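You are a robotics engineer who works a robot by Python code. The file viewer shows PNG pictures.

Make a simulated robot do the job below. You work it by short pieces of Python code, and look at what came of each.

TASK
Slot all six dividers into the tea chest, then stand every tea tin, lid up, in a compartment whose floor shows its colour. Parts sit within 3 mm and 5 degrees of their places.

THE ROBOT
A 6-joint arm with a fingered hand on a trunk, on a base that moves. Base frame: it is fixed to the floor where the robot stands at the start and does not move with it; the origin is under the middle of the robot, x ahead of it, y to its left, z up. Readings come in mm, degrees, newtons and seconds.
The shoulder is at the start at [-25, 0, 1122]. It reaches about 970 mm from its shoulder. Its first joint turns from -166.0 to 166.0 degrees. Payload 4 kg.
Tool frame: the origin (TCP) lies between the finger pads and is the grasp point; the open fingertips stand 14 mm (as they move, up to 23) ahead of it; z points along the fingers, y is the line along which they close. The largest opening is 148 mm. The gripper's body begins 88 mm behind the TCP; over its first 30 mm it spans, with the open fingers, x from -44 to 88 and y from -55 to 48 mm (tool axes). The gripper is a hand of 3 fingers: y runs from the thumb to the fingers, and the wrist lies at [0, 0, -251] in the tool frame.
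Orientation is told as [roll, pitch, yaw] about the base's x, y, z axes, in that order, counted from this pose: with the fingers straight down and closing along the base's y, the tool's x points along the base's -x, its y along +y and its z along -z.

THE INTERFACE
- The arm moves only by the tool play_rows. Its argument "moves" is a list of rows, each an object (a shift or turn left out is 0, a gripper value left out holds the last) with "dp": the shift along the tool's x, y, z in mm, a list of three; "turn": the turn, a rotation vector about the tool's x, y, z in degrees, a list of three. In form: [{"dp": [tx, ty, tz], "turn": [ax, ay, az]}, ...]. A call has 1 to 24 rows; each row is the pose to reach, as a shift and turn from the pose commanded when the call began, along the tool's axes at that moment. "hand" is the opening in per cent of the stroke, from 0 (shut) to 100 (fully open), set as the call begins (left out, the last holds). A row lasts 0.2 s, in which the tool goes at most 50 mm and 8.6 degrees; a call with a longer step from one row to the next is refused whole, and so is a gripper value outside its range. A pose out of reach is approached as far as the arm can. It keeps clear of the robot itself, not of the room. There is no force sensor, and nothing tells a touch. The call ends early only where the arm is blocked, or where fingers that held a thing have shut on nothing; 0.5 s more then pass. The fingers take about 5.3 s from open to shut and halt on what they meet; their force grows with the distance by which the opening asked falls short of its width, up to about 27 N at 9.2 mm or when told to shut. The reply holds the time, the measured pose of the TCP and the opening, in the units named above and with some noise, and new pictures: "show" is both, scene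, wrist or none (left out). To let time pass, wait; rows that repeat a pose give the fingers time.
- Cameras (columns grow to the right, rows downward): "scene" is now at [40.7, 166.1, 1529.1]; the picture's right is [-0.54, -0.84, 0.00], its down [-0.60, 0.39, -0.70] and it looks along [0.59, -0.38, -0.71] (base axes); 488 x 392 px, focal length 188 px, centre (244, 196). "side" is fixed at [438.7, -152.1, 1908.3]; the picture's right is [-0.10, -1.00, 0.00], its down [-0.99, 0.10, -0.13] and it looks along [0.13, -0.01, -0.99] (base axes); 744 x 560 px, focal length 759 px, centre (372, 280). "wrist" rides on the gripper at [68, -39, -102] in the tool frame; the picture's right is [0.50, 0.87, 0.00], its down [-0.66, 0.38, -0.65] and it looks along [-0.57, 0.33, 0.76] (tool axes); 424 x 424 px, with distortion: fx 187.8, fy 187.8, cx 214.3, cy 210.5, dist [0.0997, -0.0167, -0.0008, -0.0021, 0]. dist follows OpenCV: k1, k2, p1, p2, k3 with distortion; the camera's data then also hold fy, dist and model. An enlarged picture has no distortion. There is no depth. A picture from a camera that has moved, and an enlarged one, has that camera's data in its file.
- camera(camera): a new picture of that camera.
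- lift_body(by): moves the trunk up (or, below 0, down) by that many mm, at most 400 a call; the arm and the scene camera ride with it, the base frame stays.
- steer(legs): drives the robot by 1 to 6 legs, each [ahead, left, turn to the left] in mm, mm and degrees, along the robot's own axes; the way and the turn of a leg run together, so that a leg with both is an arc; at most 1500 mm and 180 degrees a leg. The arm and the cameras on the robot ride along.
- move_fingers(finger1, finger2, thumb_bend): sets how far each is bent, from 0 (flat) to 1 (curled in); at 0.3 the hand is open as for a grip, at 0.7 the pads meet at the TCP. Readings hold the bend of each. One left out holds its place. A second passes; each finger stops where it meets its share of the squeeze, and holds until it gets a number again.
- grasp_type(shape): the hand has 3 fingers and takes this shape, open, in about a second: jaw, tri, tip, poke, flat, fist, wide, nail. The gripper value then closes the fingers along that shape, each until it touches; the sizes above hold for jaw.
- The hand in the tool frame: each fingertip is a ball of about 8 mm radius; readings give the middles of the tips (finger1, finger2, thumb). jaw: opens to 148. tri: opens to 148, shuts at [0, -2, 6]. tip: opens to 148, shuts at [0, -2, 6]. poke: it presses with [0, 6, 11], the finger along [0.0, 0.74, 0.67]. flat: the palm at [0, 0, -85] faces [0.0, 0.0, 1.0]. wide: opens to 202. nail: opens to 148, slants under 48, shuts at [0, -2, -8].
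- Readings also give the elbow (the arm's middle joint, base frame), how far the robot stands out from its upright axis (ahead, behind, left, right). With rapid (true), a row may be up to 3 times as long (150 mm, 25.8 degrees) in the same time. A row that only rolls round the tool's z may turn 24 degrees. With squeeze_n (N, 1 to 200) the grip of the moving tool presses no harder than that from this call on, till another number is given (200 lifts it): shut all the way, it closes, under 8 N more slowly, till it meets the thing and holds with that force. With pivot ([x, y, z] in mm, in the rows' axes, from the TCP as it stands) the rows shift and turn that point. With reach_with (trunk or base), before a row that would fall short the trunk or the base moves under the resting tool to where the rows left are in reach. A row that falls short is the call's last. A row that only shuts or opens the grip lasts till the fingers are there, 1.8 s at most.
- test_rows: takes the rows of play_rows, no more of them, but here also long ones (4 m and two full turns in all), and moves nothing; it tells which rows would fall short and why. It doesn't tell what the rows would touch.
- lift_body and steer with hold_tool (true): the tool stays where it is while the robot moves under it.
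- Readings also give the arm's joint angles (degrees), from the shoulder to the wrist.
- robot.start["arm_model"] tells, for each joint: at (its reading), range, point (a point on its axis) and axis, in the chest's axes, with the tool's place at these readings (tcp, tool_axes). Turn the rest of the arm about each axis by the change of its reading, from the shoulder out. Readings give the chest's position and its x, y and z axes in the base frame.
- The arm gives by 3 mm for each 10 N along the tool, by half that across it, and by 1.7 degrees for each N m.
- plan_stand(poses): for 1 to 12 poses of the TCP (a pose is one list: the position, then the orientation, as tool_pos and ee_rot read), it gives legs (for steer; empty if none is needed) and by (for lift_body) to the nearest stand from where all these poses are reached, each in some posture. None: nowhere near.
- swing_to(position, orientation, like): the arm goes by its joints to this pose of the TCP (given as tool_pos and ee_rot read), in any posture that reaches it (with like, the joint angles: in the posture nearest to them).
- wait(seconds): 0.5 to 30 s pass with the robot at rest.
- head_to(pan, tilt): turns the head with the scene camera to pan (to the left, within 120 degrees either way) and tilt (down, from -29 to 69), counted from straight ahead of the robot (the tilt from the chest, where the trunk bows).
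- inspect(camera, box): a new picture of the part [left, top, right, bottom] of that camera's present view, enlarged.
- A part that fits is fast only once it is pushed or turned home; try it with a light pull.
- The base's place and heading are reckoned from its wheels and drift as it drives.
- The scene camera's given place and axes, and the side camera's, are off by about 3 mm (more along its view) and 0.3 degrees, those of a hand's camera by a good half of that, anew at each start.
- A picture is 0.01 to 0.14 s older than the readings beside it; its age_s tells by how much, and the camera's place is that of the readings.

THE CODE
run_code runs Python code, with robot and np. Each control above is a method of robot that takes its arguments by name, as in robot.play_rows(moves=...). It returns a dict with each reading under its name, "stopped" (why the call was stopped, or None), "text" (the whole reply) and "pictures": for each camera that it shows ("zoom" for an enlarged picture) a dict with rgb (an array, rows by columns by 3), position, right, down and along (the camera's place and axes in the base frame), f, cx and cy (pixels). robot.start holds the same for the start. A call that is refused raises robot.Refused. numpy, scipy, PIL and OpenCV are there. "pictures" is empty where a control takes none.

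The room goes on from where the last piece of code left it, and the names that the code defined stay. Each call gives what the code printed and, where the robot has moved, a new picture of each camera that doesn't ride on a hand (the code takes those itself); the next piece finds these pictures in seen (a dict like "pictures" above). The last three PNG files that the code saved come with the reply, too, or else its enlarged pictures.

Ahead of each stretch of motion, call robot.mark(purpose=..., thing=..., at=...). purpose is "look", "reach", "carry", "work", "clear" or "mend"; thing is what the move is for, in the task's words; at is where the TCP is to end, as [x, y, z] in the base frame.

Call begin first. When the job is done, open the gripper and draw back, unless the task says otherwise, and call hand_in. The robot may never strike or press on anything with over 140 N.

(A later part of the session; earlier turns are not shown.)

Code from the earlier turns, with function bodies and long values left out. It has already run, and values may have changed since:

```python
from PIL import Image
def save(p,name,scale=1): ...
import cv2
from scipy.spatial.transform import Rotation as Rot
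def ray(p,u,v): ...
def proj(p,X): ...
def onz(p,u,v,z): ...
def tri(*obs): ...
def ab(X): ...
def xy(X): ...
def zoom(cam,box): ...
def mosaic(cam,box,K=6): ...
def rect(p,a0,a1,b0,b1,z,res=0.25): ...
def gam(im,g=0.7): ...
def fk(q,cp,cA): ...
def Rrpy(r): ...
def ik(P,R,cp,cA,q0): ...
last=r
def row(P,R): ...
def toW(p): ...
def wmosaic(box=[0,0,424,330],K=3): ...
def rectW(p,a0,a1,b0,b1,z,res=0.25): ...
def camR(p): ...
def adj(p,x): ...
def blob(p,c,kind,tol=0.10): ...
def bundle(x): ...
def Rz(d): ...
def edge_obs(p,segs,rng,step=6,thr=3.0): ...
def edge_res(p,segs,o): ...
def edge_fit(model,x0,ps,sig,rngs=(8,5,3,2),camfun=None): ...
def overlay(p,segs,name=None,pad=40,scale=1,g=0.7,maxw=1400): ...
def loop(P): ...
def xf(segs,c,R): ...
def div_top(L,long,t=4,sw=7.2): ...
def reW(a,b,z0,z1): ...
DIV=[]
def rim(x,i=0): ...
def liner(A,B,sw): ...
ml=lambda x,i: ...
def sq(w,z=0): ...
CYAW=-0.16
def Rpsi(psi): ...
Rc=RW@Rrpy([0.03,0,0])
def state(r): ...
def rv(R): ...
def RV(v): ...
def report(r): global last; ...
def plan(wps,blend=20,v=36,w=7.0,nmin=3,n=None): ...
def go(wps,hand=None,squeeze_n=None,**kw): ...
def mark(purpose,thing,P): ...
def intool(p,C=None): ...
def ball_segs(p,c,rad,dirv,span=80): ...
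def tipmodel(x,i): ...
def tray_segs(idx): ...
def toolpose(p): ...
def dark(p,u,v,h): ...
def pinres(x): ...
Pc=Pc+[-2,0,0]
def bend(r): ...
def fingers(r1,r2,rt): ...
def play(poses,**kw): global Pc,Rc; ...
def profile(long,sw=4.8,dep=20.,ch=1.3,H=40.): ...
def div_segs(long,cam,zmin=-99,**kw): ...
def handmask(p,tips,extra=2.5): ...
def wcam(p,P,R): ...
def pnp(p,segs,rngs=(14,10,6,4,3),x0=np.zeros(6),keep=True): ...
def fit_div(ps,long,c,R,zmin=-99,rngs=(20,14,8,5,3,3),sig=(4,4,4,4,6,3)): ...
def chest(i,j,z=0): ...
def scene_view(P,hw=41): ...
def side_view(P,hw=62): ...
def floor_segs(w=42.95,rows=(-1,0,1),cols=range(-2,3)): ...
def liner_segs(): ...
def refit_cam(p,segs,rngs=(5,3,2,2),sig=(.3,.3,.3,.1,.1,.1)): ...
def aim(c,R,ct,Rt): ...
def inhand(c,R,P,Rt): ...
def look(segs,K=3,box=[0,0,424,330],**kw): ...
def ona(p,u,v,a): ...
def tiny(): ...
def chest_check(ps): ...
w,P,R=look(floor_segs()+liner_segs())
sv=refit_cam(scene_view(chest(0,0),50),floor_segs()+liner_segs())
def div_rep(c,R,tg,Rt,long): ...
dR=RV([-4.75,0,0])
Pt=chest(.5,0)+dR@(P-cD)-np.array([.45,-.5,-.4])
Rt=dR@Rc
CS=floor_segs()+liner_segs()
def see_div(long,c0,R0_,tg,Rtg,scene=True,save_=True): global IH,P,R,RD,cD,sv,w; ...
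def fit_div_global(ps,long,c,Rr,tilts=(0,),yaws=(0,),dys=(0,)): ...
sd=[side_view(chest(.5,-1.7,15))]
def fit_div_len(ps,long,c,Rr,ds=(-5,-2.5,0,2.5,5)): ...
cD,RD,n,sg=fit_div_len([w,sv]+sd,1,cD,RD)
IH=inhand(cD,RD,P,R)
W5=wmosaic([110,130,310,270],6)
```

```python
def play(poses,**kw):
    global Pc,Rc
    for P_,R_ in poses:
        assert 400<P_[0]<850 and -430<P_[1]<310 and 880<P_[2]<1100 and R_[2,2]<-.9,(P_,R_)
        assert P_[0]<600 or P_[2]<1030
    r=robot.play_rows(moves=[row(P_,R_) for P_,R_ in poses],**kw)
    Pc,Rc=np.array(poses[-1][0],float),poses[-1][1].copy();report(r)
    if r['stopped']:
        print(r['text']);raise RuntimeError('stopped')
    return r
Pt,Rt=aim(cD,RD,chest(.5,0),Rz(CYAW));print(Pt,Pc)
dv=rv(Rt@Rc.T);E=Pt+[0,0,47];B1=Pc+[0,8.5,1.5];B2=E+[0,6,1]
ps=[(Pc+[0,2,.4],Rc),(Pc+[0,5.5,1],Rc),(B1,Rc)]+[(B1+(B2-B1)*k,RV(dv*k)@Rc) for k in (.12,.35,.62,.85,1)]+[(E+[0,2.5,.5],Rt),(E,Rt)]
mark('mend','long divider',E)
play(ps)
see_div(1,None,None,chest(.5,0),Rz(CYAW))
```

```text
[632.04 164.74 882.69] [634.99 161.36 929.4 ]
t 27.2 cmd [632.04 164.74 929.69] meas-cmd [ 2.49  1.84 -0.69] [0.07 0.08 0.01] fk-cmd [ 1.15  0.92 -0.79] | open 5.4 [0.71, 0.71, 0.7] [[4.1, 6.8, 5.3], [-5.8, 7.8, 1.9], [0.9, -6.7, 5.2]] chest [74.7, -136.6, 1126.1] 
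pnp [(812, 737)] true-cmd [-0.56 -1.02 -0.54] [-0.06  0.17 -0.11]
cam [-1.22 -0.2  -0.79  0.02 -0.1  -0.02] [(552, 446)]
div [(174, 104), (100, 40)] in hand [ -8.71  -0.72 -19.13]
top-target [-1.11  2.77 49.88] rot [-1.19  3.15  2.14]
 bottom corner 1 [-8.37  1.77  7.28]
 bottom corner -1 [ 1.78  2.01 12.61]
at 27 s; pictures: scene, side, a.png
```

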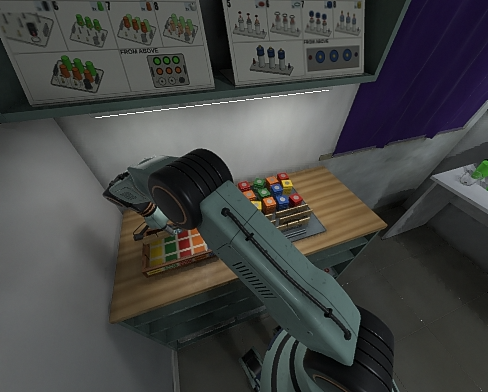

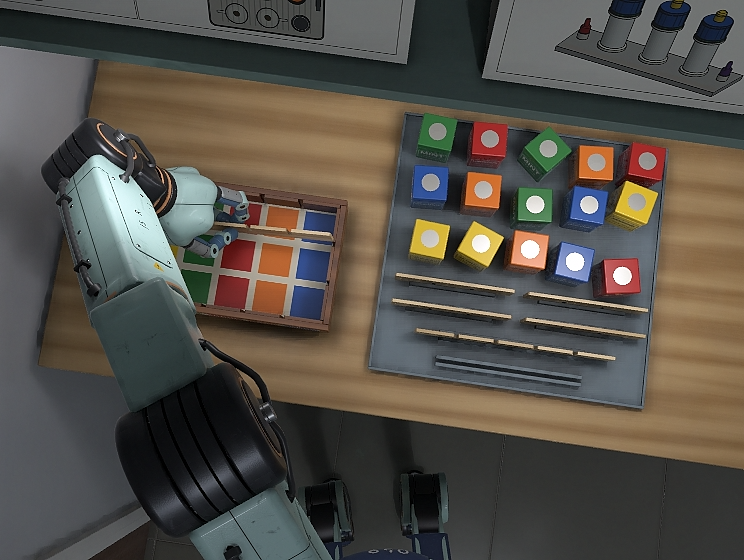

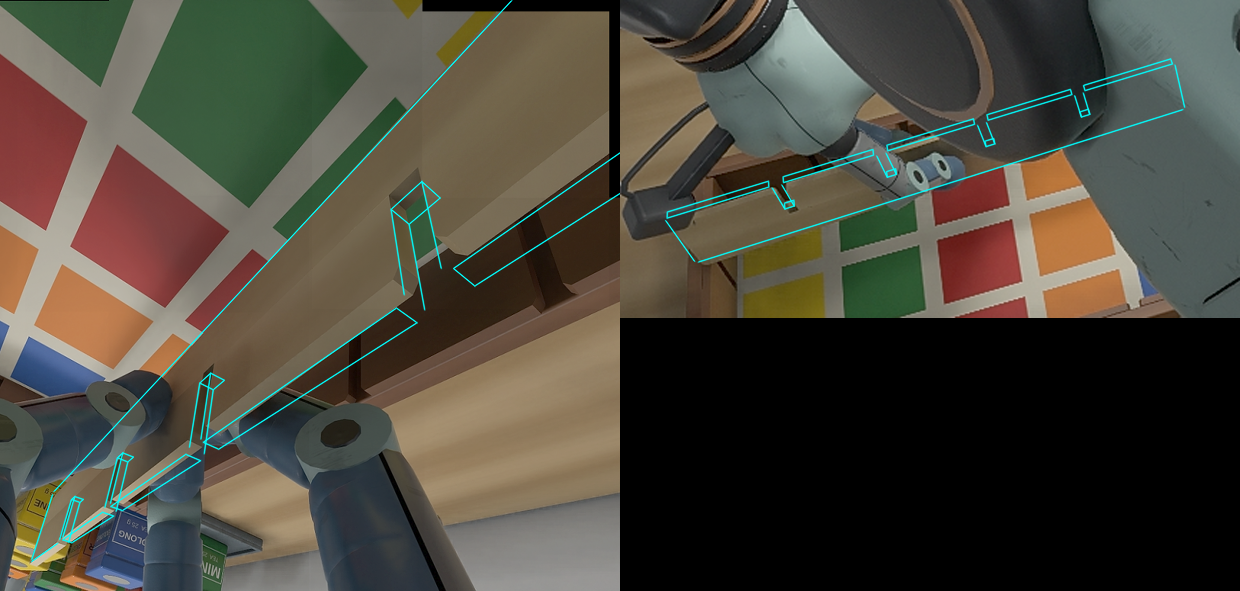

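```python
from scipy.optimize import differential_evolution
def edge_dt(p):
    if 'dt' in p: return p['dt']
    im=cv2.GaussianBlur(np.sqrt(p['rgb'].astype(np.float32)*255),(0,0),1.1)
    gx,gy=cv2.Sobel(im,cv2.CV_32F,1,0),cv2.Sobel(im,cv2.CV_32F,0,1);k=(gx**2+gy**2).argmax(2)[...,None]
    gx,gy=np.take_along_axis(gx,k,2)[...,0],np.take_along_axis(gy,k,2)[...,0]
    e=cv2.Canny((gx*10).astype(np.int16),(gy*10).astype(np.int16),90,160,L2gradient=True)>0
    an=np.arctan2(gy,gx)%np.pi;D=[]
    for b in range(12):
        dd=abs((an-b*np.pi/12+np.pi/2)%np.pi-np.pi/2)<np.pi/11
        x=1-np.exp(-cv2.distanceTransform((~(e&dd)).astype(np.uint8),cv2.DIST_L2,3)/6)
        if 'mask' in p: x[p['mask']>0]=.6
        x[0]=x[-1]=x[:,0]=x[:,-1]=.6;D.append(x)
    p['dt']=np.array(D);return p['dt']
def coarse(ps,sgs,c,Rr,bounds,piv=np.zeros(3),seed=0):
    pts=[]
    for s in sgs:
        L_=[]
        for a,b in s:
            l=np.linalg.norm(b-a);n_=int(np.clip(l/7,2,5))
            L_+=[(a+(b-a)*t,a+(b-a)*t+(b-a)/l) for t in (np.arange(n_)+.5)/n_]
        pts.append(np.array(L_)-piv)
    DT=[edge_dt(p) for p in ps]
    def cost(X):
        X=X.reshape(6,-1).T;Rs=Rr@Rot.from_rotvec(np.radians(X[:,3:])).as_matrix();tt=c+(X[:,:3]+piv)@Rr.T;tot=0
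        for p,q,D in zip(ps,pts,DT):
            uv=proj(p,np.einsum('nij,mkj->nmki',Rs,q)+tt[:,None,None]);dd=uv[:,:,1]-uv[:,:,0]
            b=np.round(((np.arctan2(dd[...,1],dd[...,0])+np.pi/2)%np.pi)/(np.pi/12)).astype(int)%12
            tot=tot+D[b,uv[:,:,0,1].round().clip(0,D.shape[1]-1).astype(int),uv[:,:,0,0].round().clip(0,D.shape[2]-1).astype(int)].mean(1)
        return tot
    s=differential_evolution(cost,[(-b,b) for b in bounds],vectorized=True,updating='deferred',popsize=25,maxiter=150,polish=False,seed=seed,tol=1e-3,x0=np.zeros(6),strategy='randtobest1bin',recombination=.9)
    R1=Rr@RV(s.x[3:]);return c+Rr@(s.x[:3]+piv)-R1@piv,R1,s.fun/len(ps)
def find_div(ps,long,c,Rr,bounds=(8,6,8,5,12,5),zmin=-99):
    best=None
    for seed in range(3):
        c1,R1,f=coarse(ps,[div_segs(long,Rr.T@(p['position']-c),zmin) for p in ps],c,Rr,bounds,np.array([0,0,-18.]),seed)
        sg=[div_segs(long,R1.T@(p['position']-c1),zmin,dep=20.4,sw=4.9) for p in ps]
        x,n=edge_fit(lambda x,i:xf(sg[i],c1+x[:3],RV(x[3:])@R1),np.zeros(6),ps,(4,4,4,4,4,3),rngs=(6,4,3,2))
        sc=sum(k[1] for k in n)
        if best is None or sc>best[0]: best=(sc,c1+x[:3],RV(x[3:])@R1,n,sg)
        if n[0][1]>.85*n[0][0]: break
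    return best[1:]
def sheet(ims,name='a.png'):
    H_=max(i.shape[0] for i in ims);Image.fromarray(np.hstack([np.pad(i,((0,H_-i.shape[0]),(0,0),(0,0))) for i in ims])).save(name)
def see_div(long,tg,Rtg,scene=True,side=True,fresh=True,show=True,**kw):
    global w,P,R,cD,RD,IH,sv,sd
    if fresh: w,P,R=look(CS)
    c,Rr=P+R@IH[0],R@IH[1];ps=[w]
    if side: sd=[side_view(tg+Rtg@[0,-85 if long else 0,15])];ps+=sd
    if scene: sv=refit_cam(scene_view(chest(0,0),50),CS,sig=(1,1,1,.1,.1,.1));ps.append(sv)
    cD,RD,n,sg=find_div(ps,long,c,Rr,**kw);IH=inhand(cD,RD,P,R);print('div',n,'in hand',IH[0]);div_rep(cD,RD,tg,Rtg,long)
    if show: sheet([overlay(p,xf(s,cD,RD),None,scale=2,maxw=480) for p,s in zip(ps,sg)])
    else: tiny()
see_div(1,chest(.5,0),Rz(CYAW),scene=False,fresh=False);chest_check(sd)
```

```text
div [(261, 230), (212, 195)] in hand [ -7.57  -0.85 -16.4 ]
top-target [-1.32  2.75 46.93] rot [-3.15  0.3   2.1 ]
 bottom corner 1 [-6.4   0.25 -0.35]
 bottom corner -1 [ 3.42  0.83 14.32]
chest moved [0.03 0.09 0.03] [(737, 633)]
at 27 s; pictures: a.png
```

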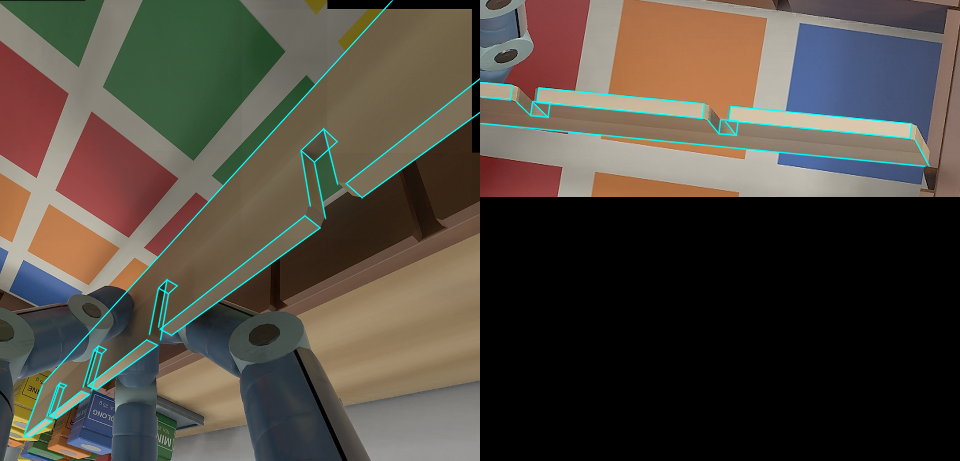

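```python
Pt,Rt=aim(cD,RD,chest(.5,0),Rz(CYAW))
mark('mend','long divider',Pt+[0,0,46])
go([(Pt+[0,0,46],Rt)],n=3)
see_div(1,chest(.5,0),Rz(CYAW),scene=False)
```

```text
t 28.3 cmd [633.52 162.91 928.88] meas-cmd [3.12 1.29 0.12] [-0.05 -0.05 -0.38] fk-cmd [2.19 0.26 0.21] | open 5.1 [0.71, 0.71, 0.7] [[4.2, 6.7, 4.8], [-5.8, 7.8, 1.9], [0.9, -6.7, 5.2]] chest [74.7, -136.6, 1126.1] 
pnp [(792, 714)] true-cmd [ 0.31 -1.55 -0.19] [-0.33  0.05 -0.35]
div [(259, 221), (217, 202)] in hand [ -6.33  -0.71 -16.62]
top-target [ 0.99  0.74 46.18] rot [-2.73  0.44  2.07]
 bottom corner 1 [-4.15 -1.4  -0.12]
 bottom corner -1 [ 5.58 -0.93 12.58]
at 28 s; pictures: scene, side, a.png
```

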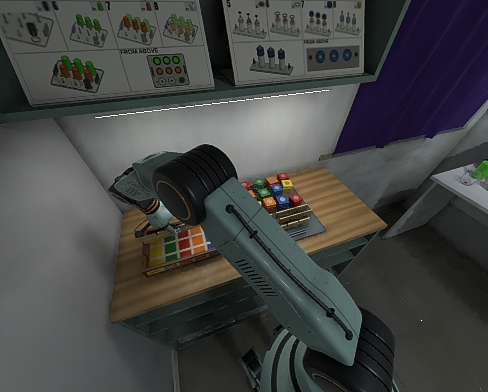

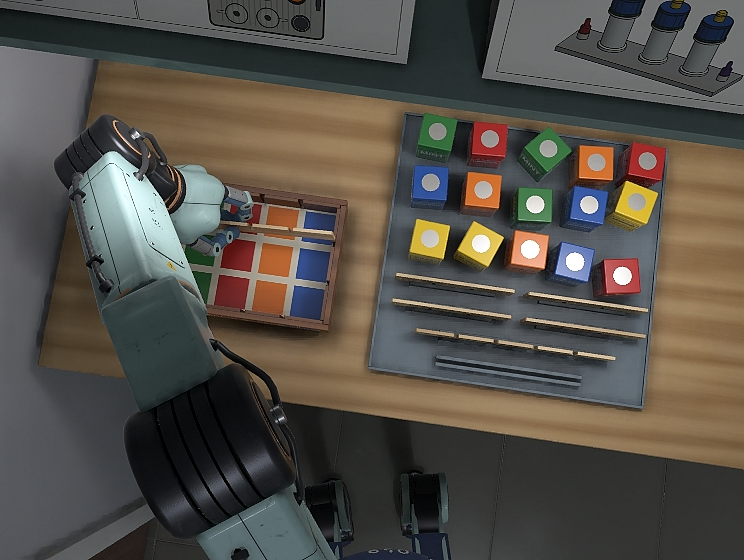

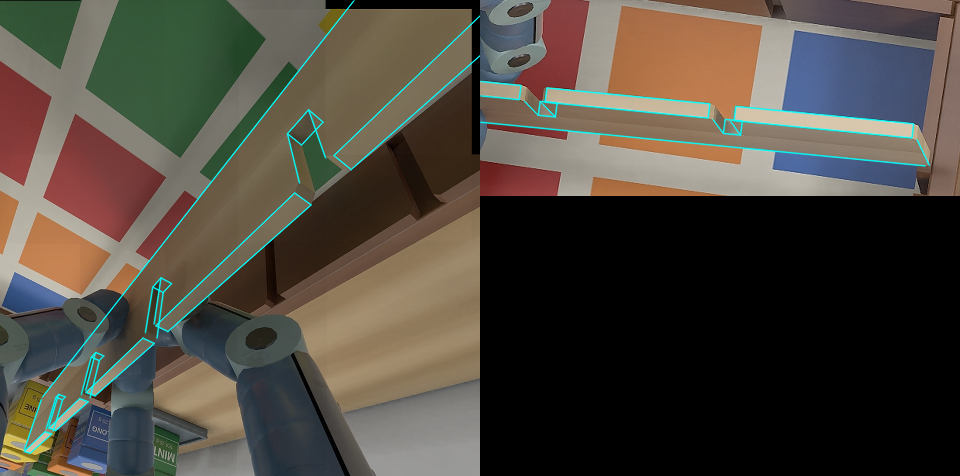

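```python
gp=np.array([0,0,4.5]);Gp=Pc+Rc@gp;G2=Gp+[-.8,.4,-7.4];Ru=Rpsi(-90+CYAW+2.0);dv=rv(Ru@Rc.T)
ps=[(Gp+(G2-Gp)*k-Rc@gp,Rc) for k in (.45,.85,1)]+[(G2-RV(dv*k)@Rc@gp,RV(dv*k)@Rc) for k in (.08,.25,.45,.65,.83,.95,1)]
mark('mend','long divider',ps[-1][0])
play(ps)
IH=inhand(chest(.5,0)+[0,0,40],Rz(CYAW+2),Pc+[.3,-1.5,0],Rc)
see_div(1,chest(.5,0),Rz(CYAW))
print('tips in divider frame',(np.array(last['fingertips'])-IH[0])@IH[1])
```

```text
t 30.8 cmd [632.67 161.79 921.75] meas-cmd [ 0.4  -0.29  0.35] [-0.5  -0.02 -0.24] fk-cmd [ 1.25 -0.22 -0.11] | open 4.9 [0.7, 0.72, 0.7] [[5.7, 7.0, 5.0], [-4.4, 7.6, 0.4], [0.9, -6.7, 5.2]] chest [74.6, -136.6, 1126.1] 
pnp [(943, 807)] true-cmd [ 0.   -1.9   0.38] [-0.62  0.17 -0.29]
cam [-1.94 -0.48 -1.23  0.03 -0.15 -0.  ] [(725, 600)]
div [(329, 318), (189, 179), (222, 195)] in hand [  0.43  -0.79 -18.04]
top-target [-0.53  0.08 39.87] rot [ 0.08 -0.61  2.07]
 bottom corner 1 [-4.94  0.05  0.03]
 bottom corner -1 [ 4.71  0.23 -0.28]
tips in divider frame [[  7.5    4.95 -23.21]
 [  8.1   -5.1  -18.5 ]
 [ -6.23   0.23 -23.16]]
at 31 s; pictures: scene, side, a.png
```

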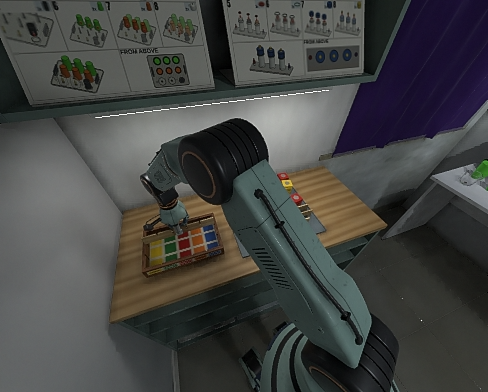

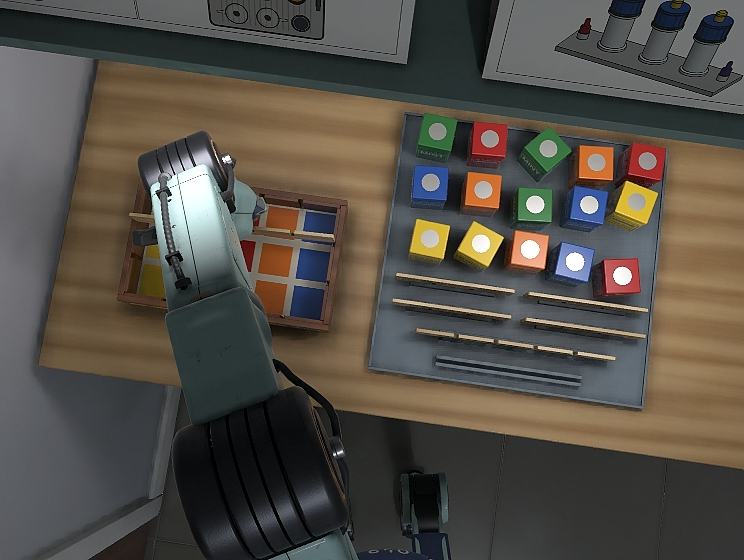

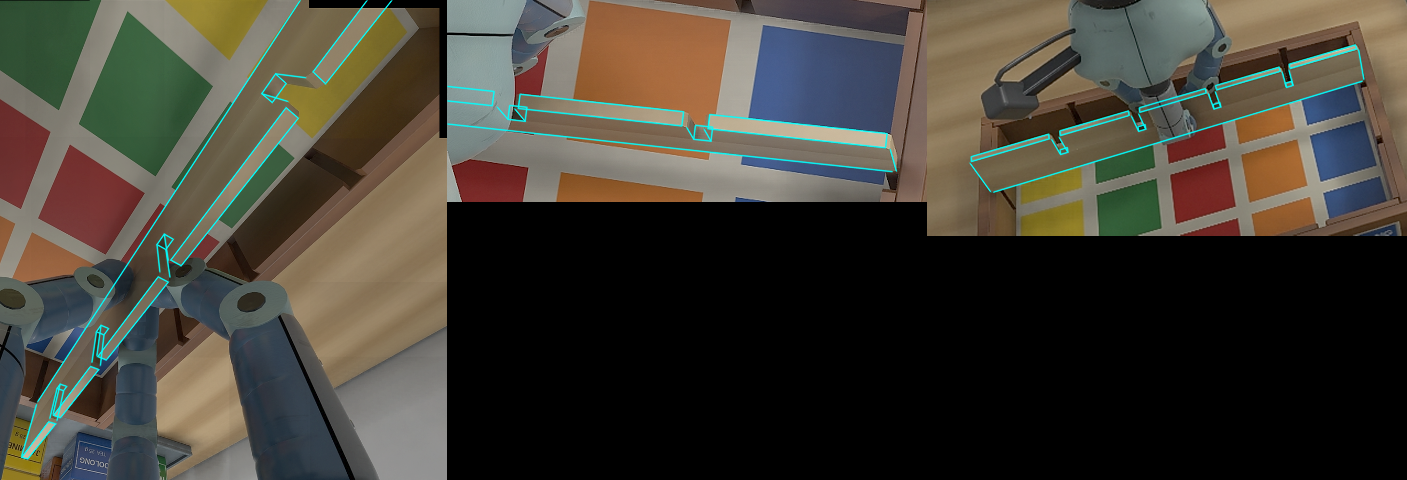

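```python
mark('mend','long divider',Pc+[-1.8,0,0])
fingers(24,24,12)
play([(Pc+[-1.8,0,0],Rc)])
fingers(16,16,6)
IH=(IH[0]+[0,1.8,0],IH[1])
see_div(1,chest(.5,0),Rz(CYAW),show=False)
print('tips in divider frame',(np.array(last['fingertips'])-IH[0])@IH[1])
```

```text
t 32.1 cmd [632.67 161.79 921.75] meas-cmd [ 2.58 -0.8  -1.15] [-0.1  -0.1  -0.14] fk-cmd [ 1.78  0.09 -0.26] | open 19.3 [0.61, 0.61, 0.66] [[20.4, 13.6, 5.2], [-21.4, 13.5, 6.0], [-0.3, -12.7, 5.4]] chest [74.7, -136.6, 1126.1] 
t 32.6 cmd [630.87 161.79 921.75] meas-cmd [ 2.33  0.46 -0.75] [-0.1  -0.1  -0.14] fk-cmd [ 2.41  0.64 -0.23] | open 18.7 [0.61, 0.61, 0.66] [[20.4, 13.6, 5.2], [-21.4, 13.5, 6.0], [-0.3, -12.7, 5.4]] chest [74.7, -136.6, 1126.1] 
t 33.9 cmd [630.87 161.79 921.75] meas-cmd [ 2.33  0.46 -0.95] [-0.1  -0.1  -0.14] fk-cmd [ 2.07  0.5  -1.28] | open 5.4 [0.66, 0.66, 0.69] [[13.5, 9.1, 4.7], [-13.1, 9.6, 5.4], [0.5, -7.4, 4.6]] chest [74.7, -136.6, 1126.1] 
pnp [(933, 814)] true-cmd [ 0.82 -1.21 -0.92] [-0.06  0.08 -0.23]
cam [-1.59 -0.92 -1.04  0.06 -0.13  0.01] [(722, 585)]
div [(320, 311), (189, 171), (227, 200)] in hand [ -0.04   1.54 -20.51]
top-target [ 0.81  0.19 41.03] rot [0.04 2.44 1.91]
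 bottom corner 1 [-5.36  0.11  1.25]
 bottom corner -1 [3.57 0.26 0.89]
tips in divider frame [[  8.62  13.46 -24.91]
 [  9.08 -13.14 -25.53]
 [ -7.9    0.5  -25.45]]
at 34 s; pictures: scene, side, z.png
```

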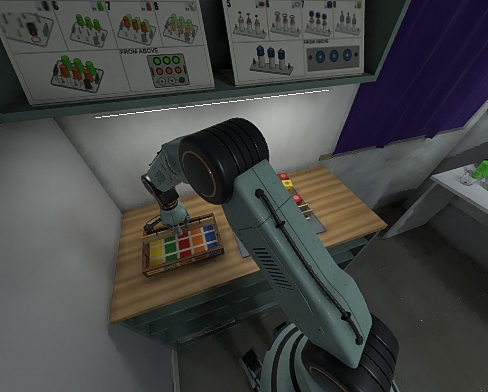

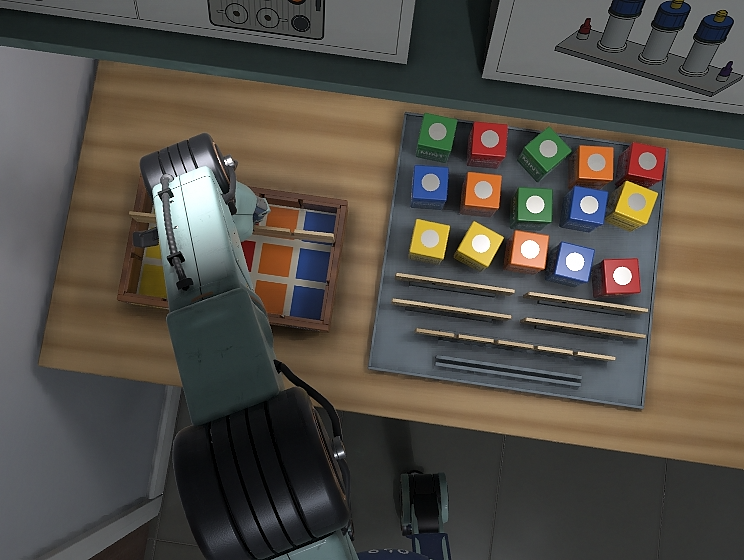

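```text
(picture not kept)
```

```python
Pt,Rt=aim(cD,RD,chest(.5,0),Rz(CYAW))
mark('carry','long divider',Pt)
play([(Pt+[0,0,41.8],RV(.6*rv(Rt@Rc.T))@Rc),(Pt+[0,0,41.5],Rt),(Pt+[0,0,40.8],Rt)])
see_div(1,chest(.5,0),Rz(CYAW),show=False,bounds=(3,3,3,2,4,2))
```

```text
t 34.7 cmd [630.94 161.65 921.43] meas-cmd [ 2.29  0.5  -0.13] [ 0.08  0.03 -0.02] fk-cmd [ 2.31  1.18 -0.08] | open 5.4 [0.66, 0.66, 0.69] [[13.5, 9.1, 4.7], [-13.1, 9.6, 5.4], [0.5, -7.4, 4.6]] chest [74.8, -136.6, 1126.1] 
pnp [(930, 830)] true-cmd [ 0.78 -1.18 -0.08] [-0.04  0.07 -0.13]
cam [-1.77 -0.39 -1.13  0.02 -0.14 -0.01] [(715, 580)]
div [(308, 269), (184, 124), (231, 200)] in hand [  0.23   1.   -20.64]
top-target [-0.59  0.34 41.72] rot [-0.6  -1.08  0.49]
 bottom corner 1 [-0.95 -0.09  0.31]
 bottom corner -1 [ 1.29 -0.07  3.14]
at 35 s; pictures: scene, side, z.png
```

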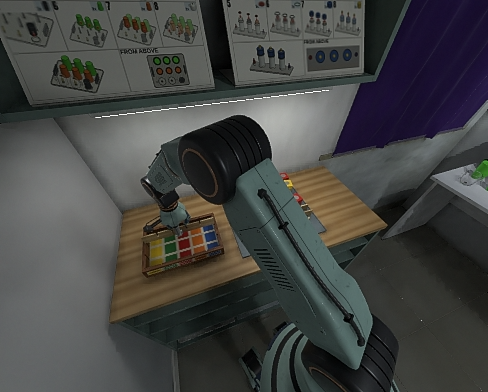

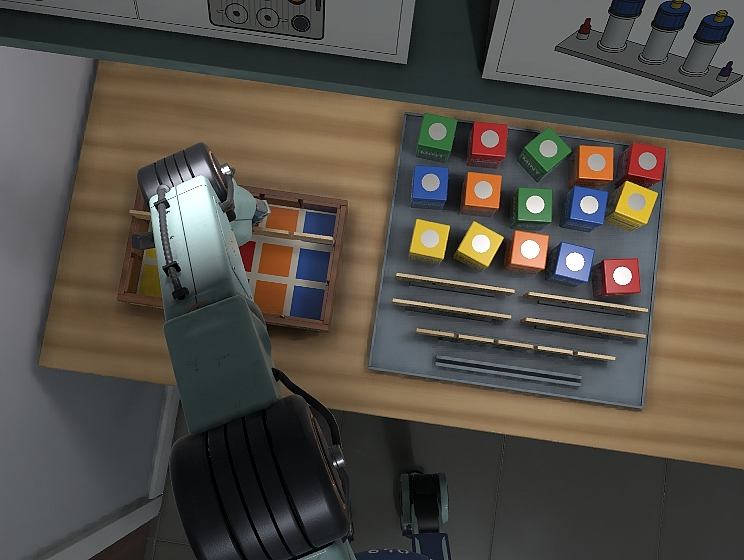

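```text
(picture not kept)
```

```python
Pt,Rt=aim(cD,RD,chest(.5,0),Rz(CYAW))
mark('work','long divider',Pt)
play([(Pt+[0,0,h_],Rt) for h_ in (41,39.5,38,36,34)])
see_div(1,chest(.5,0),Rz(CYAW),show=False,bounds=(3,3,4,4,4,2))
```

```text
t 36.1 cmd [631.15 161.54 913.75] meas-cmd [ 2.44  0.8  -1.25] [-0.12 -0.05  0.06] fk-cmd [ 2.65  0.23 -1.58] | open 5.5 [0.66, 0.66, 0.69] [[13.5, 9.1, 4.7], [-13.1, 9.6, 5.4], [0.5, -7.4, 4.6]] chest [74.7, -136.6, 1126.1] 
pnp [(919, 797)] true-cmd [ 0.92 -1.72 -1.31] [-0.2   0.23 -0.1 ]
cam [-1.74 -0.5  -1.05  0.03 -0.14 -0.01] [(695, 575)]
div [(309, 305), (187, 176), (226, 189)] in hand [  0.42   0.91 -20.67]
top-target [ 0.12 -0.29 32.82] rot [-0.54  0.02 -0.01]
 bottom corner 1 [ 0.12 -0.67 -8.43]
 bottom corner -1 [ 0.08 -0.65 -5.92]
at 36 s; pictures: scene, side, z.png
```

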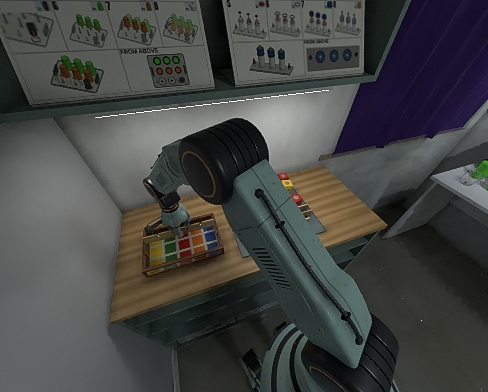

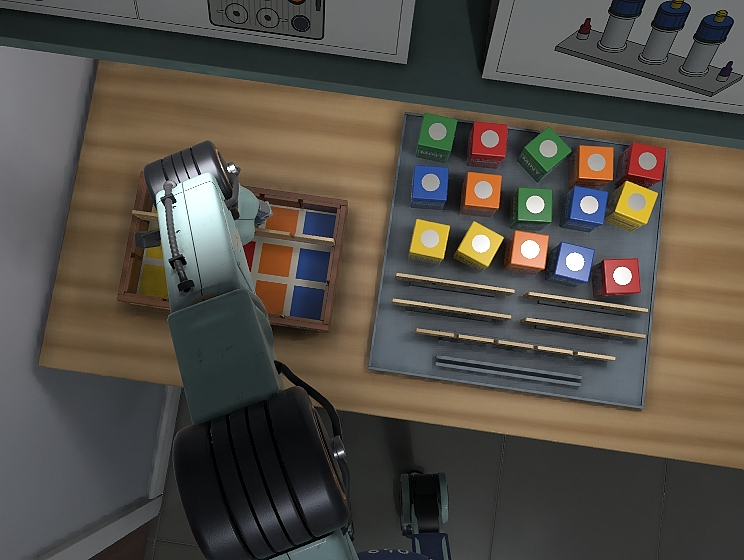

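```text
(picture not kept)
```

```python
Pt=Pc+[-.1,.25,-32.8];Rt=Rc.copy()
mark('work','long divider',Pt)
play([(Pt+[0,0,h_],Rt) for h_ in (30.5,26.5,21.5,16,10.5,5.5,1.5,-1)])
see_div(1,chest(.5,0),Rz(CYAW),bounds=(3,3,6,4,4,2))
```

```text
Traceback (most recent call last):
  File "code38", line 4, in <module>
    play([(Pt+[0,0,h_],Rt) for h_ in (30.5,26.5,21.5,16,10.5,5.5,1.5,-1)])
    ~~~~^^^^^^^^^^^^^^^^^^^^^^^^^^^^^^^^^^^^^^^^^^^^^^^^^^^^^^^^^^^^^^^^^^
  File "code31", line 5, in play
    assert 400<P_[0]<850 and -430<P_[1]<310 and 880<P_[2]<1100 and R_[2,2]<-.9,(P_,R_)
           ^^^^^^^^^^^^^^^^^^^^^^^^^^^^^^^^^^^^^^^^^^^^^^^^^^^^^^^^^^^^^^^^^^^
AssertionError: (array([631.05, 161.79, 879.95]), array([[ 0.01,  1.  ,  0.02],
       [ 1.  , -0.01,  0.01],
       [ 0.01,  0.02, -1.  ]]))
at 36 s; pictures: none, as the robot has not moved
```

```python
def play(poses,**kw):
    global Pc,Rc
    for P_,R_ in poses:
        assert 400<P_[0]<850 and -430<P_[1]<310 and 877<P_[2]<1100 and R_[2,2]<-.9,(P_,R_)
        assert P_[0]<600 or P_[2]<1030
    r=robot.play_rows(moves=[row(P_,R_) for P_,R_ in poses],**kw)
    Pc,Rc=np.array(poses[-1][0],float),poses[-1][1].copy();report(r)
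    if r['stopped']:
        print(r['text']);raise RuntimeError('stopped')
    return r
play([(Pt+[0,0,h_],Rt) for h_ in (30.5,26.5,21.5,16,10.5,5.5,1.5,-1)])
see_div(1,chest(.5,0),Rz(CYAW),bounds=(3,3,6,4,4,2))
```

```text
t 38.0 cmd [631.05 161.79 879.95] meas-cmd [ 2.41 -0.61 -0.95] [-0.12 -0.05  0.06] fk-cmd [ 2.28 -0.12 -0.61] | open 5.4 [0.66, 0.66, 0.69] [[13.5, 9.1, 4.7], [-13.1, 9.6, 5.4], [0.5, -7.4, 4.6]] chest [74.8, -136.6, 1126.1] 
pnp [(730, 711)] true-cmd [ 0.45 -1.9  -0.43] [-0.23  0.19 -0.1 ]
cam [-1.85 -0.33 -0.96  0.03 -0.14 -0.02] [(706, 555)]
div [(312, 288), (172, 154), (222, 194)] in hand [  0.12   0.93 -20.87]
top-target [-0.45 -0.52  0.1 ] rot [ 0.05 -0.05  0.06]
 bottom corner 1 [ -0.55  -0.49 -39.79]
 bottom corner -1 [ -0.28  -0.49 -40.  ]
at 38 s; pictures: scene, side, a.png
```

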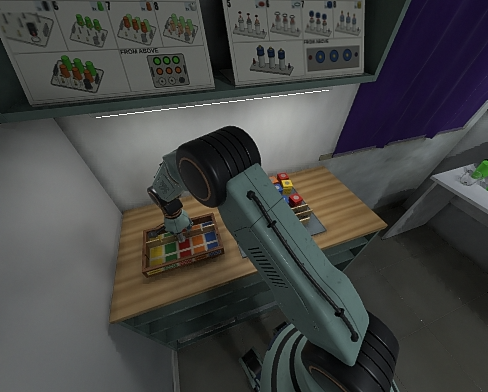

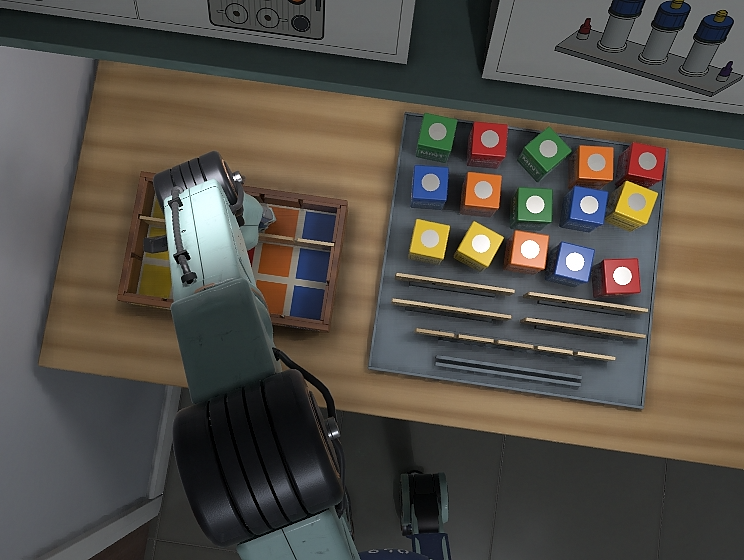

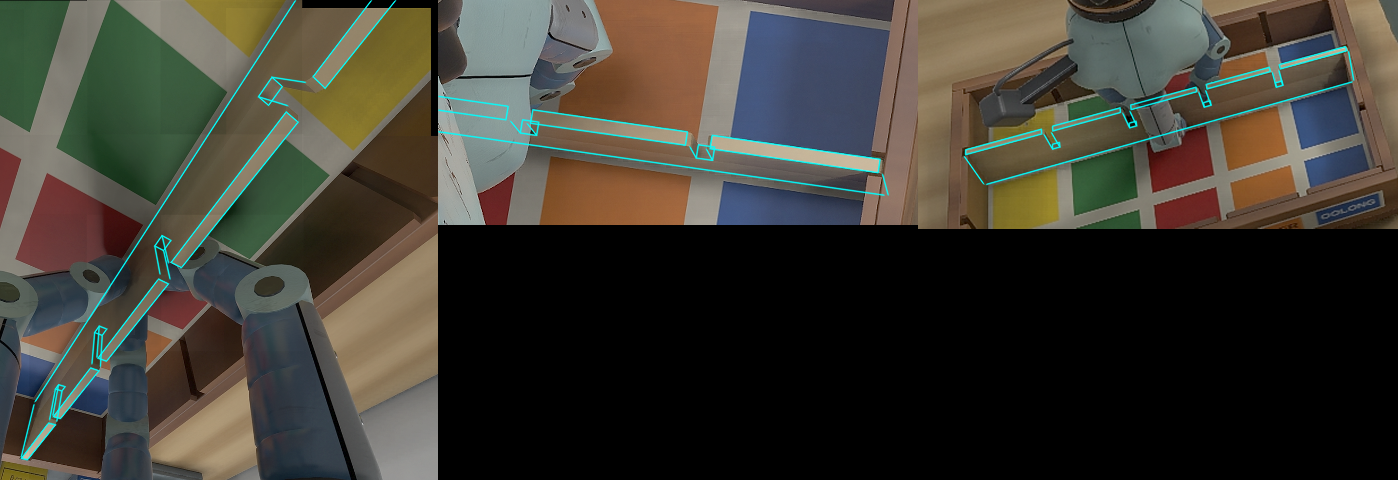

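```python
mark('clear','long divider',Pc+[0,0,60])
fingers(24,24,13)
Rg=Rpsi(-90+DIV[1][3]+.15);G=DIV[1][:3]+Rg@[0,-.6,0]+[0,0,-9]-np.array([-.3,-.3,0])
mark('reach','second long divider',G)
A1=np.r_[Pc[:2],950];A2=np.r_[G[:2],950]
go([(A1,Rc),(A2,Rg),(G+[0,0,26],Rg),(G,Rg)],blend=[(28,60),(60,12),2],v=32)
fingers(16,16,6)
def see_rack(k,rest):
    global w,P,R,cD,RD,IH
    w,P,R=look(rest)
    cD,RD,n,sg=find_div([w],k<2,DIV[k][:3],Rz(DIV[k][3]),bounds=(3,2,2,1,8,1),zmin=-27);IH=inhand(cD,RD,P,R)
    print(n,'shift',cD-DIV[k][:3],rv(RD@Rz(DIV[k][3]).T),'in hand',IH[0]);sheet([overlay(w,xf(sg[0],cD,RD)+rest,maxw=700)])
see_rack(1,tray_segs(range(2,6)))
```

```text
t 39.1 cmd [631.05 161.79 879.95] meas-cmd [ 2.22 -0.66 -1.35] [-0.12 -0.05  0.06] fk-cmd [ 2.57  0.09 -0.54] | open 18.9 [0.61, 0.61, 0.66] [[21.1, 12.6, 6.6], [-22.0, 11.7, 6.5], [0.5, -12.5, 5.4]] chest [74.7, -136.6, 1126.1] 
Traceback (most recent call last):
  File "code40", line 7, in <module>
    go([(A1,Rc),(A2,Rg),(G+[0,0,26],Rg),(G,Rg)],blend=[(28,60),(60,12),2],v=32)
    ~~^^^^^^^^^^^^^^^^^^^^^^^^^^^^^^^^^^^^^^^^^^^^^^^^^^^^^^^^^^^^^^^^^^^^^^^^^
  File "code13", line 42, in go
    return play(plan(wps,**kw),**k)
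                ~~~~^^^^^^^^^^
  File "code13", line 23, in plan
    b=blend[i-1] if np.ndim(blend) else blend; b0,b1=b if np.ndim(b) else (b,b)
                    ~~~~~~~^^^^^^^
ValueError: setting an array element with a sequence. The requested array has an inhomogeneous shape after 1 dimensions. The detected shape was (3,) + inhomogeneous part.
at 39 s; pictures: scene, side
```

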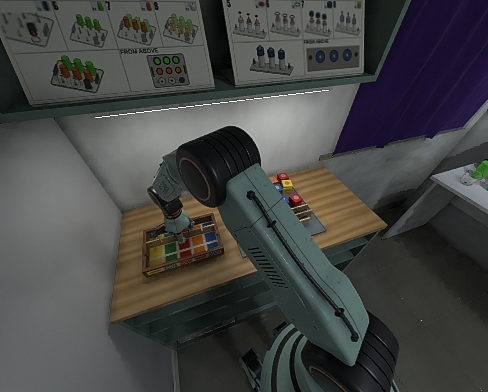

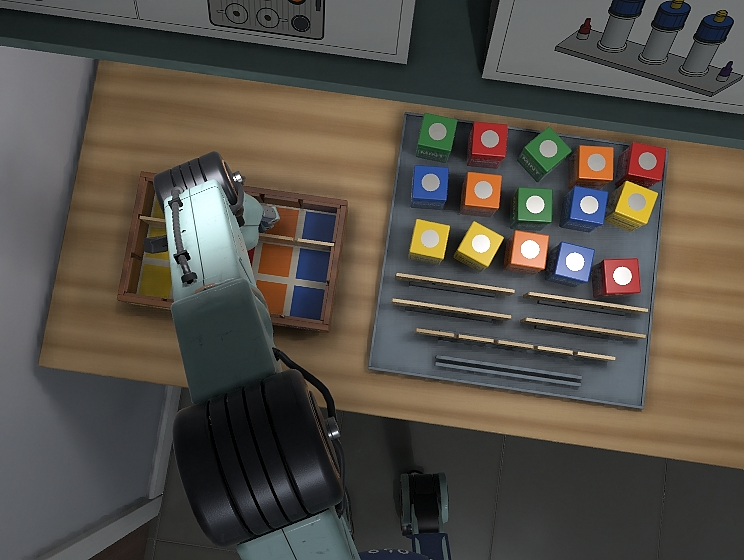

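```python
def plan(wps,blend=20,v=44,w=7.8,acc=14,n=None,vend=0):
    Q=np.c_[[Pc]+[np.array(p,float) for p,_ in wps],[np.zeros(3)]+[rv(R_@Rc.T) for _,R_ in wps]]
    vs=list(v) if isinstance(v,list) else [v]*len(wps);pts=[Q[0]];vm=[]
    def line(B,v_):
        A=pts[-1];k=max(int(max(np.linalg.norm((B-A)[:3]),4*np.linalg.norm((B-A)[3:]))),0)
        if np.linalg.norm(B-A)<1e-6: return
        for t in np.linspace(0,1,k+4)[1:]: pts.append(A+(B-A)*t);vm.append(v_)
    for i in range(1,len(Q)-1):
        l0,l1=np.linalg.norm(Q[i,:3]-Q[i-1,:3]),np.linalg.norm(Q[i+1,:3]-Q[i,:3])
        b=blend[i-1] if isinstance(blend,list) else blend; b0,b1=b if isinstance(b,tuple) else (b,b)
        A=Q[i]+(Q[i-1]-Q[i])*min(b0/l0,.5 if i>1 else 1);B=Q[i]+(Q[i+1]-Q[i])*min(b1/l1,.5 if i<len(Q)-2 else 1)
        line(A,vs[i-1])
        for t in np.linspace(0,1,40)[1:]:
            d1=2*((1-t)*(Q[i]-A)+t*(B-Q[i]))[:3];d2=2*(A-2*Q[i]+B)[:3];kap=np.linalg.norm(np.cross(d1,d2))/np.linalg.norm(d1)**3
            pts.append((1-t)**2*A+2*t*(1-t)*Q[i]+t*t*B);vm.append(min(max(vs[i-1],vs[i]),np.sqrt(1.3*acc/(kap+1e-9))))
    line(Q[-1],vs[-1]);pts=np.array(pts);dd=np.diff(pts,axis=0)
    dl,da=np.linalg.norm(dd[:,:3],axis=1),np.linalg.norm(dd[:,3:],axis=1);ds=np.maximum(dl,da*44/w)
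    vm=np.minimum(np.array(vm)*ds/np.maximum(dl,1e-9),np.maximum(44,vm))
    V=np.r_[0,np.minimum(vm[:-1],vm[1:]),vend]
    for i in range(len(ds)): V[i+1]=min(V[i+1],np.sqrt(V[i]**2+2*acc*ds[i]))
    for i in range(len(ds))[::-1]: V[i]=min(V[i],np.sqrt(V[i+1]**2+2*.6*acc*ds[i]))
    T_=np.r_[0,np.cumsum(2*ds/(V[:-1]+V[1:]))];N=n or max(2,int(np.ceil(T_[-1])))
    X=np.stack([np.interp(np.linspace(0,T_[-1],N+1)[1:],T_,pts[:,k]) for k in range(6)],1)
    return [(x[:3],RV(x[3:])@Rc) for x in X]
ps=plan([(A1,Rc),(A2,Rg),(G+[0,0,28],Rg),(G,Rg)],blend=[(28,60),(60,16),2],v=[30,46,20,10]);print(len(ps),np.array([p for p,_ in ps]).round(0).tolist())
play(ps)
fingers(16,16,6)
def see_rack(k,rest):
    global w,P,R,cD,RD,IH
    w,P,R=look(rest)
    cD,RD,n,sg=find_div([w],k<2,DIV[k][:3],Rz(DIV[k][3]),bounds=(3,2,2,1,8,1),zmin=-27);IH=inhand(cD,RD,P,R)
    print(n,'shift',cD-DIV[k][:3],rv(RD@Rz(DIV[k][3]).T),'in hand',IH[0]);sheet([overlay(w,xf(sg[0],cD,RD)+rest,maxw=700)])
see_rack(1,tray_segs(range(2,6)))
```

```text
20 [[631.0, 162.0, 886.0], [631.0, 162.0, 905.0], [631.0, 161.0, 927.0], [628.0, 150.0, 942.0], [621.0, 121.0, 949.0], [611.0, 80.0, 950.0], [600.0, 38.0, 950.0], [590.0, -5.0, 950.0], [579.0, -47.0, 950.0], [569.0, -90.0, 950.0], [558.0, -132.0, 950.0], [549.0, -168.0, 950.0], [542.0, -197.0, 949.0], [537.0, -218.0, 945.0], [534.0, -230.0, 937.0], [534.0, -230.0, 923.0], [534.0, -230.0, 912.0], [534.0, -230.0, 903.0], [534.0, -230.0, 893.0], [534.0, -230.0, 889.0]]
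t 43.5 cmd [ 533.69 -230.3   889.41] meas-cmd [ 4.03  0.49 -0.11] [-0.1 -0.3  0.1] fk-cmd [ 3.21  0.4  -0.44] | open 18.2 [0.61, 0.61, 0.66] [[21.1, 12.6, 6.6], [-21.2, 12.3, 5.7], [0.5, -12.5, 5.4]] chest [74.8, -136.7, 1126.1] 
t 44.7 cmd [ 533.69 -230.3   889.41] meas-cmd [3.59 0.6  0.09] [-0.1 -0.3  0.1] fk-cmd [3.1  0.52 0.31] | open 6.2 [0.65, 0.66, 0.7] [[13.6, 10.0, 5.4], [-12.8, 9.1, 6.2], [0.1, -6.7, 4.5]] chest [74.7, -136.6, 1126.1] 
pnp [(67, 67)] true-cmd [ 1.02 -0.93  0.35] [-0.19  0.11  0.04]
[(248, 242)] shift [ 2.39 -0.06  0.28] [0.08 4.11 0.06] in hand [ 0.54  1.65 -8.94]
at 45 s; pictures: scene, side, a.png
```

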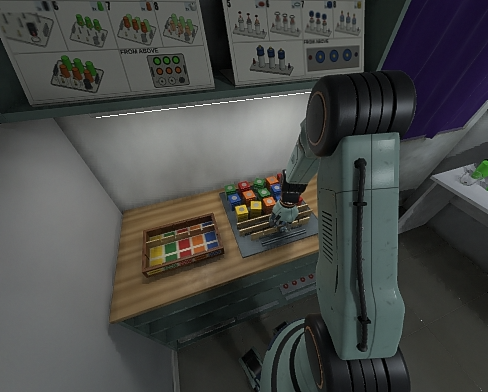

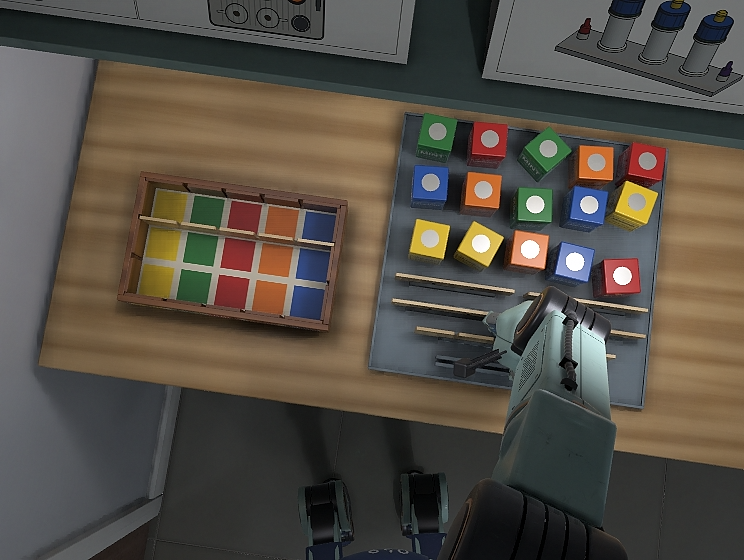

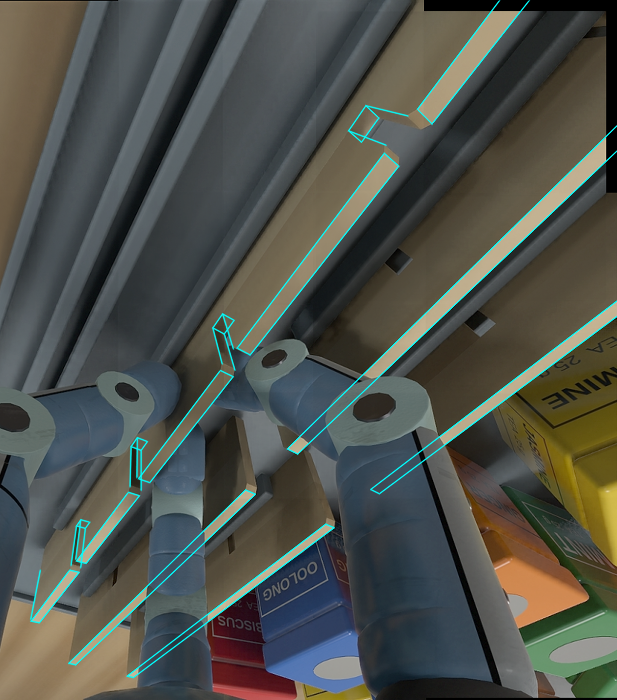

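```python
EC=np.array([.6,-1.7,-.6]);ER=np.array([-.17,.2,-.12])
def place_pose(ct,Rt,E=None):
    Rh=Rt@IH[1].T;return ct-Rh@IH[0]-(EC if E is None else E),RV(-ER)@Rh
tg,Rtg=chest(-.5,0),Rz(CYAW)
Pt,Rt=place_pose(tg,Rtg)
mark('carry','second long divider',Pt)
A1=Pc+[-1.5,0,76]
ps=plan([(Pc+[-1.3,0,14],Rc),(A1,Rc),(np.r_[Pt[:2],A1[2]],Rt),(Pt+[0,0,44],Rt)],blend=[2,(26,60),(60,22)],v=[12,30,46,14]);print(len(ps))
play(ps)
CS=floor_segs()+liner_segs()
see_div(1,tg,Rtg,bounds=(4,3,3,3,6,3))
```

```text
17
t 48.4 cmd [577.92 161.67 935.87] meas-cmd [ 2.61  0.59 -0.97] [-0.2   0.01 -0.28] fk-cmd [ 2.11  0.76 -0.12] | open 5.1 [0.66, 0.66, 0.7] [[13.1, 7.7, 5.9], [-13.3, 8.9, 4.9], [0.1, -6.7, 4.5]] chest [74.7, -136.6, 1126.1] 
pnp [(776, 715)] true-cmd [ 0.26 -1.27 -0.43] [-0.3   0.16 -0.33]
cam [-2.22 -0.17 -1.38  0.01 -0.18 -0.02] [(638, 457)]
div [(305, 294), (195, 177), (240, 208)] in hand [ 0.65  0.22 -6.31]
top-target [-1.59  0.54 41.44] rot [-1.1  -3.31  0.78]
 bottom corner 1 [-1.01 -0.25 -1.07]
 bottom corner -1 [ 2.46 -0.17  4.1 ]
at 48 s; pictures: scene, side, a.png
```

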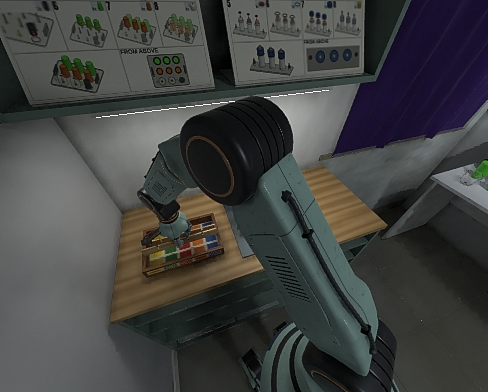

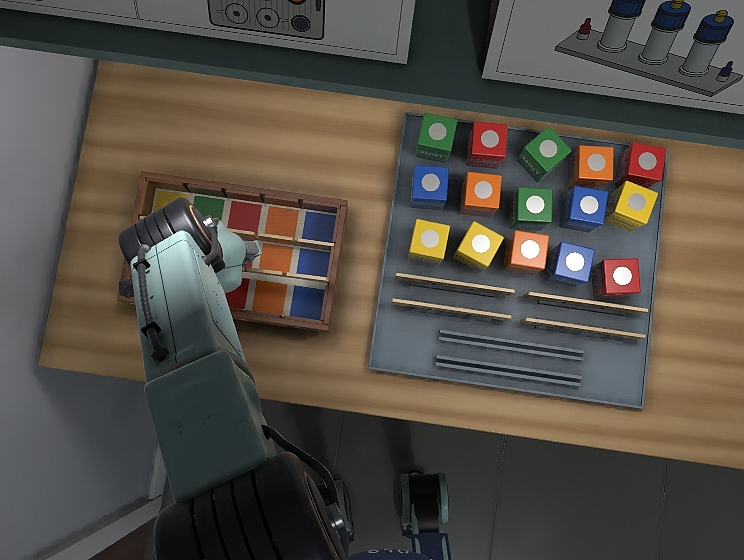

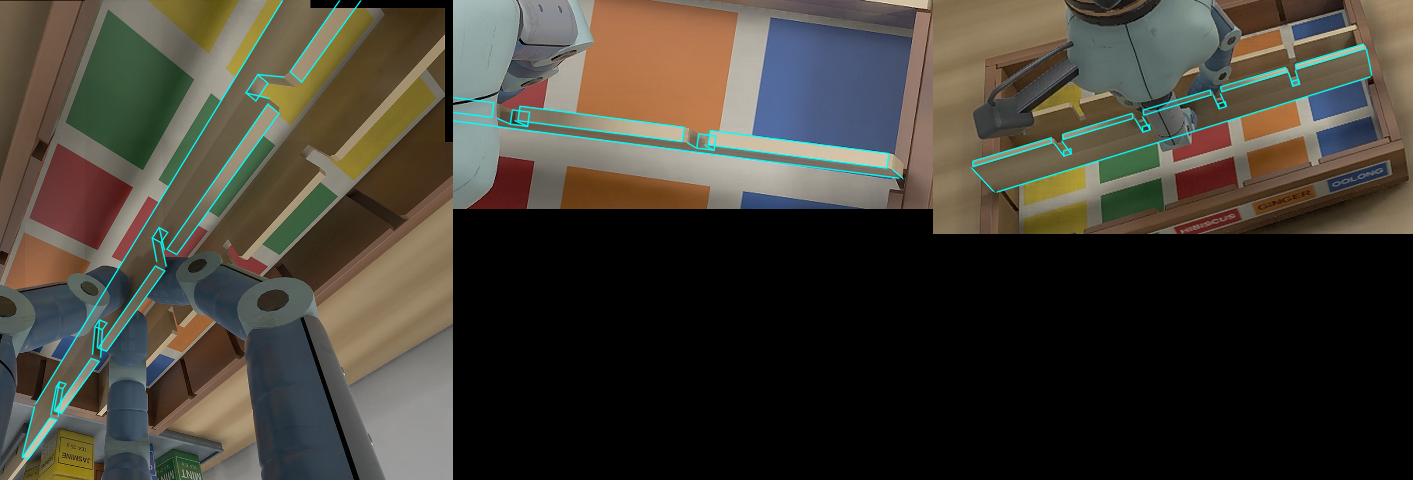

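```python
Pt,Rt=aim(cD,RD,tg,Rtg)
mark('carry','second long divider',Pt)
play([(Pt+[0,0,41.6],RV(.6*rv(Rt@Rc.T))@Rc),(Pt+[0,0,41.2],Rt)])
see_div(1,tg,Rtg,show=False,scene=False,bounds=(3,3,3,2,4,2))
```

```text
t 49.1 cmd [579.18 161.25 935.65] meas-cmd [ 1.06  0.94 -0.75] [-0.07  0.09  0.02] fk-cmd [ 1.69  0.96 -0.68] | open 5.1 [0.66, 0.66, 0.7] [[13.1, 7.7, 5.9], [-13.3, 8.9, 4.9], [0.1, -6.7, 4.5]] chest [74.8, -136.6, 1126.1] 
pnp [(792, 741)] true-cmd [ 0.26 -1.36 -0.44] [-0.24  0.13 -0.08]
div [(303, 297), (188, 185)] in hand [ 0.63  0.2  -6.43]
top-target [ 0.02 -0.13 41.35] rot [ 0.04 -0.06  0.37]
 bottom corner 1 [-0.79 -0.1   1.44]
 bottom corner -1 [ 0.92 -0.1   1.25]
at 49 s; pictures: scene, side, z.png
```

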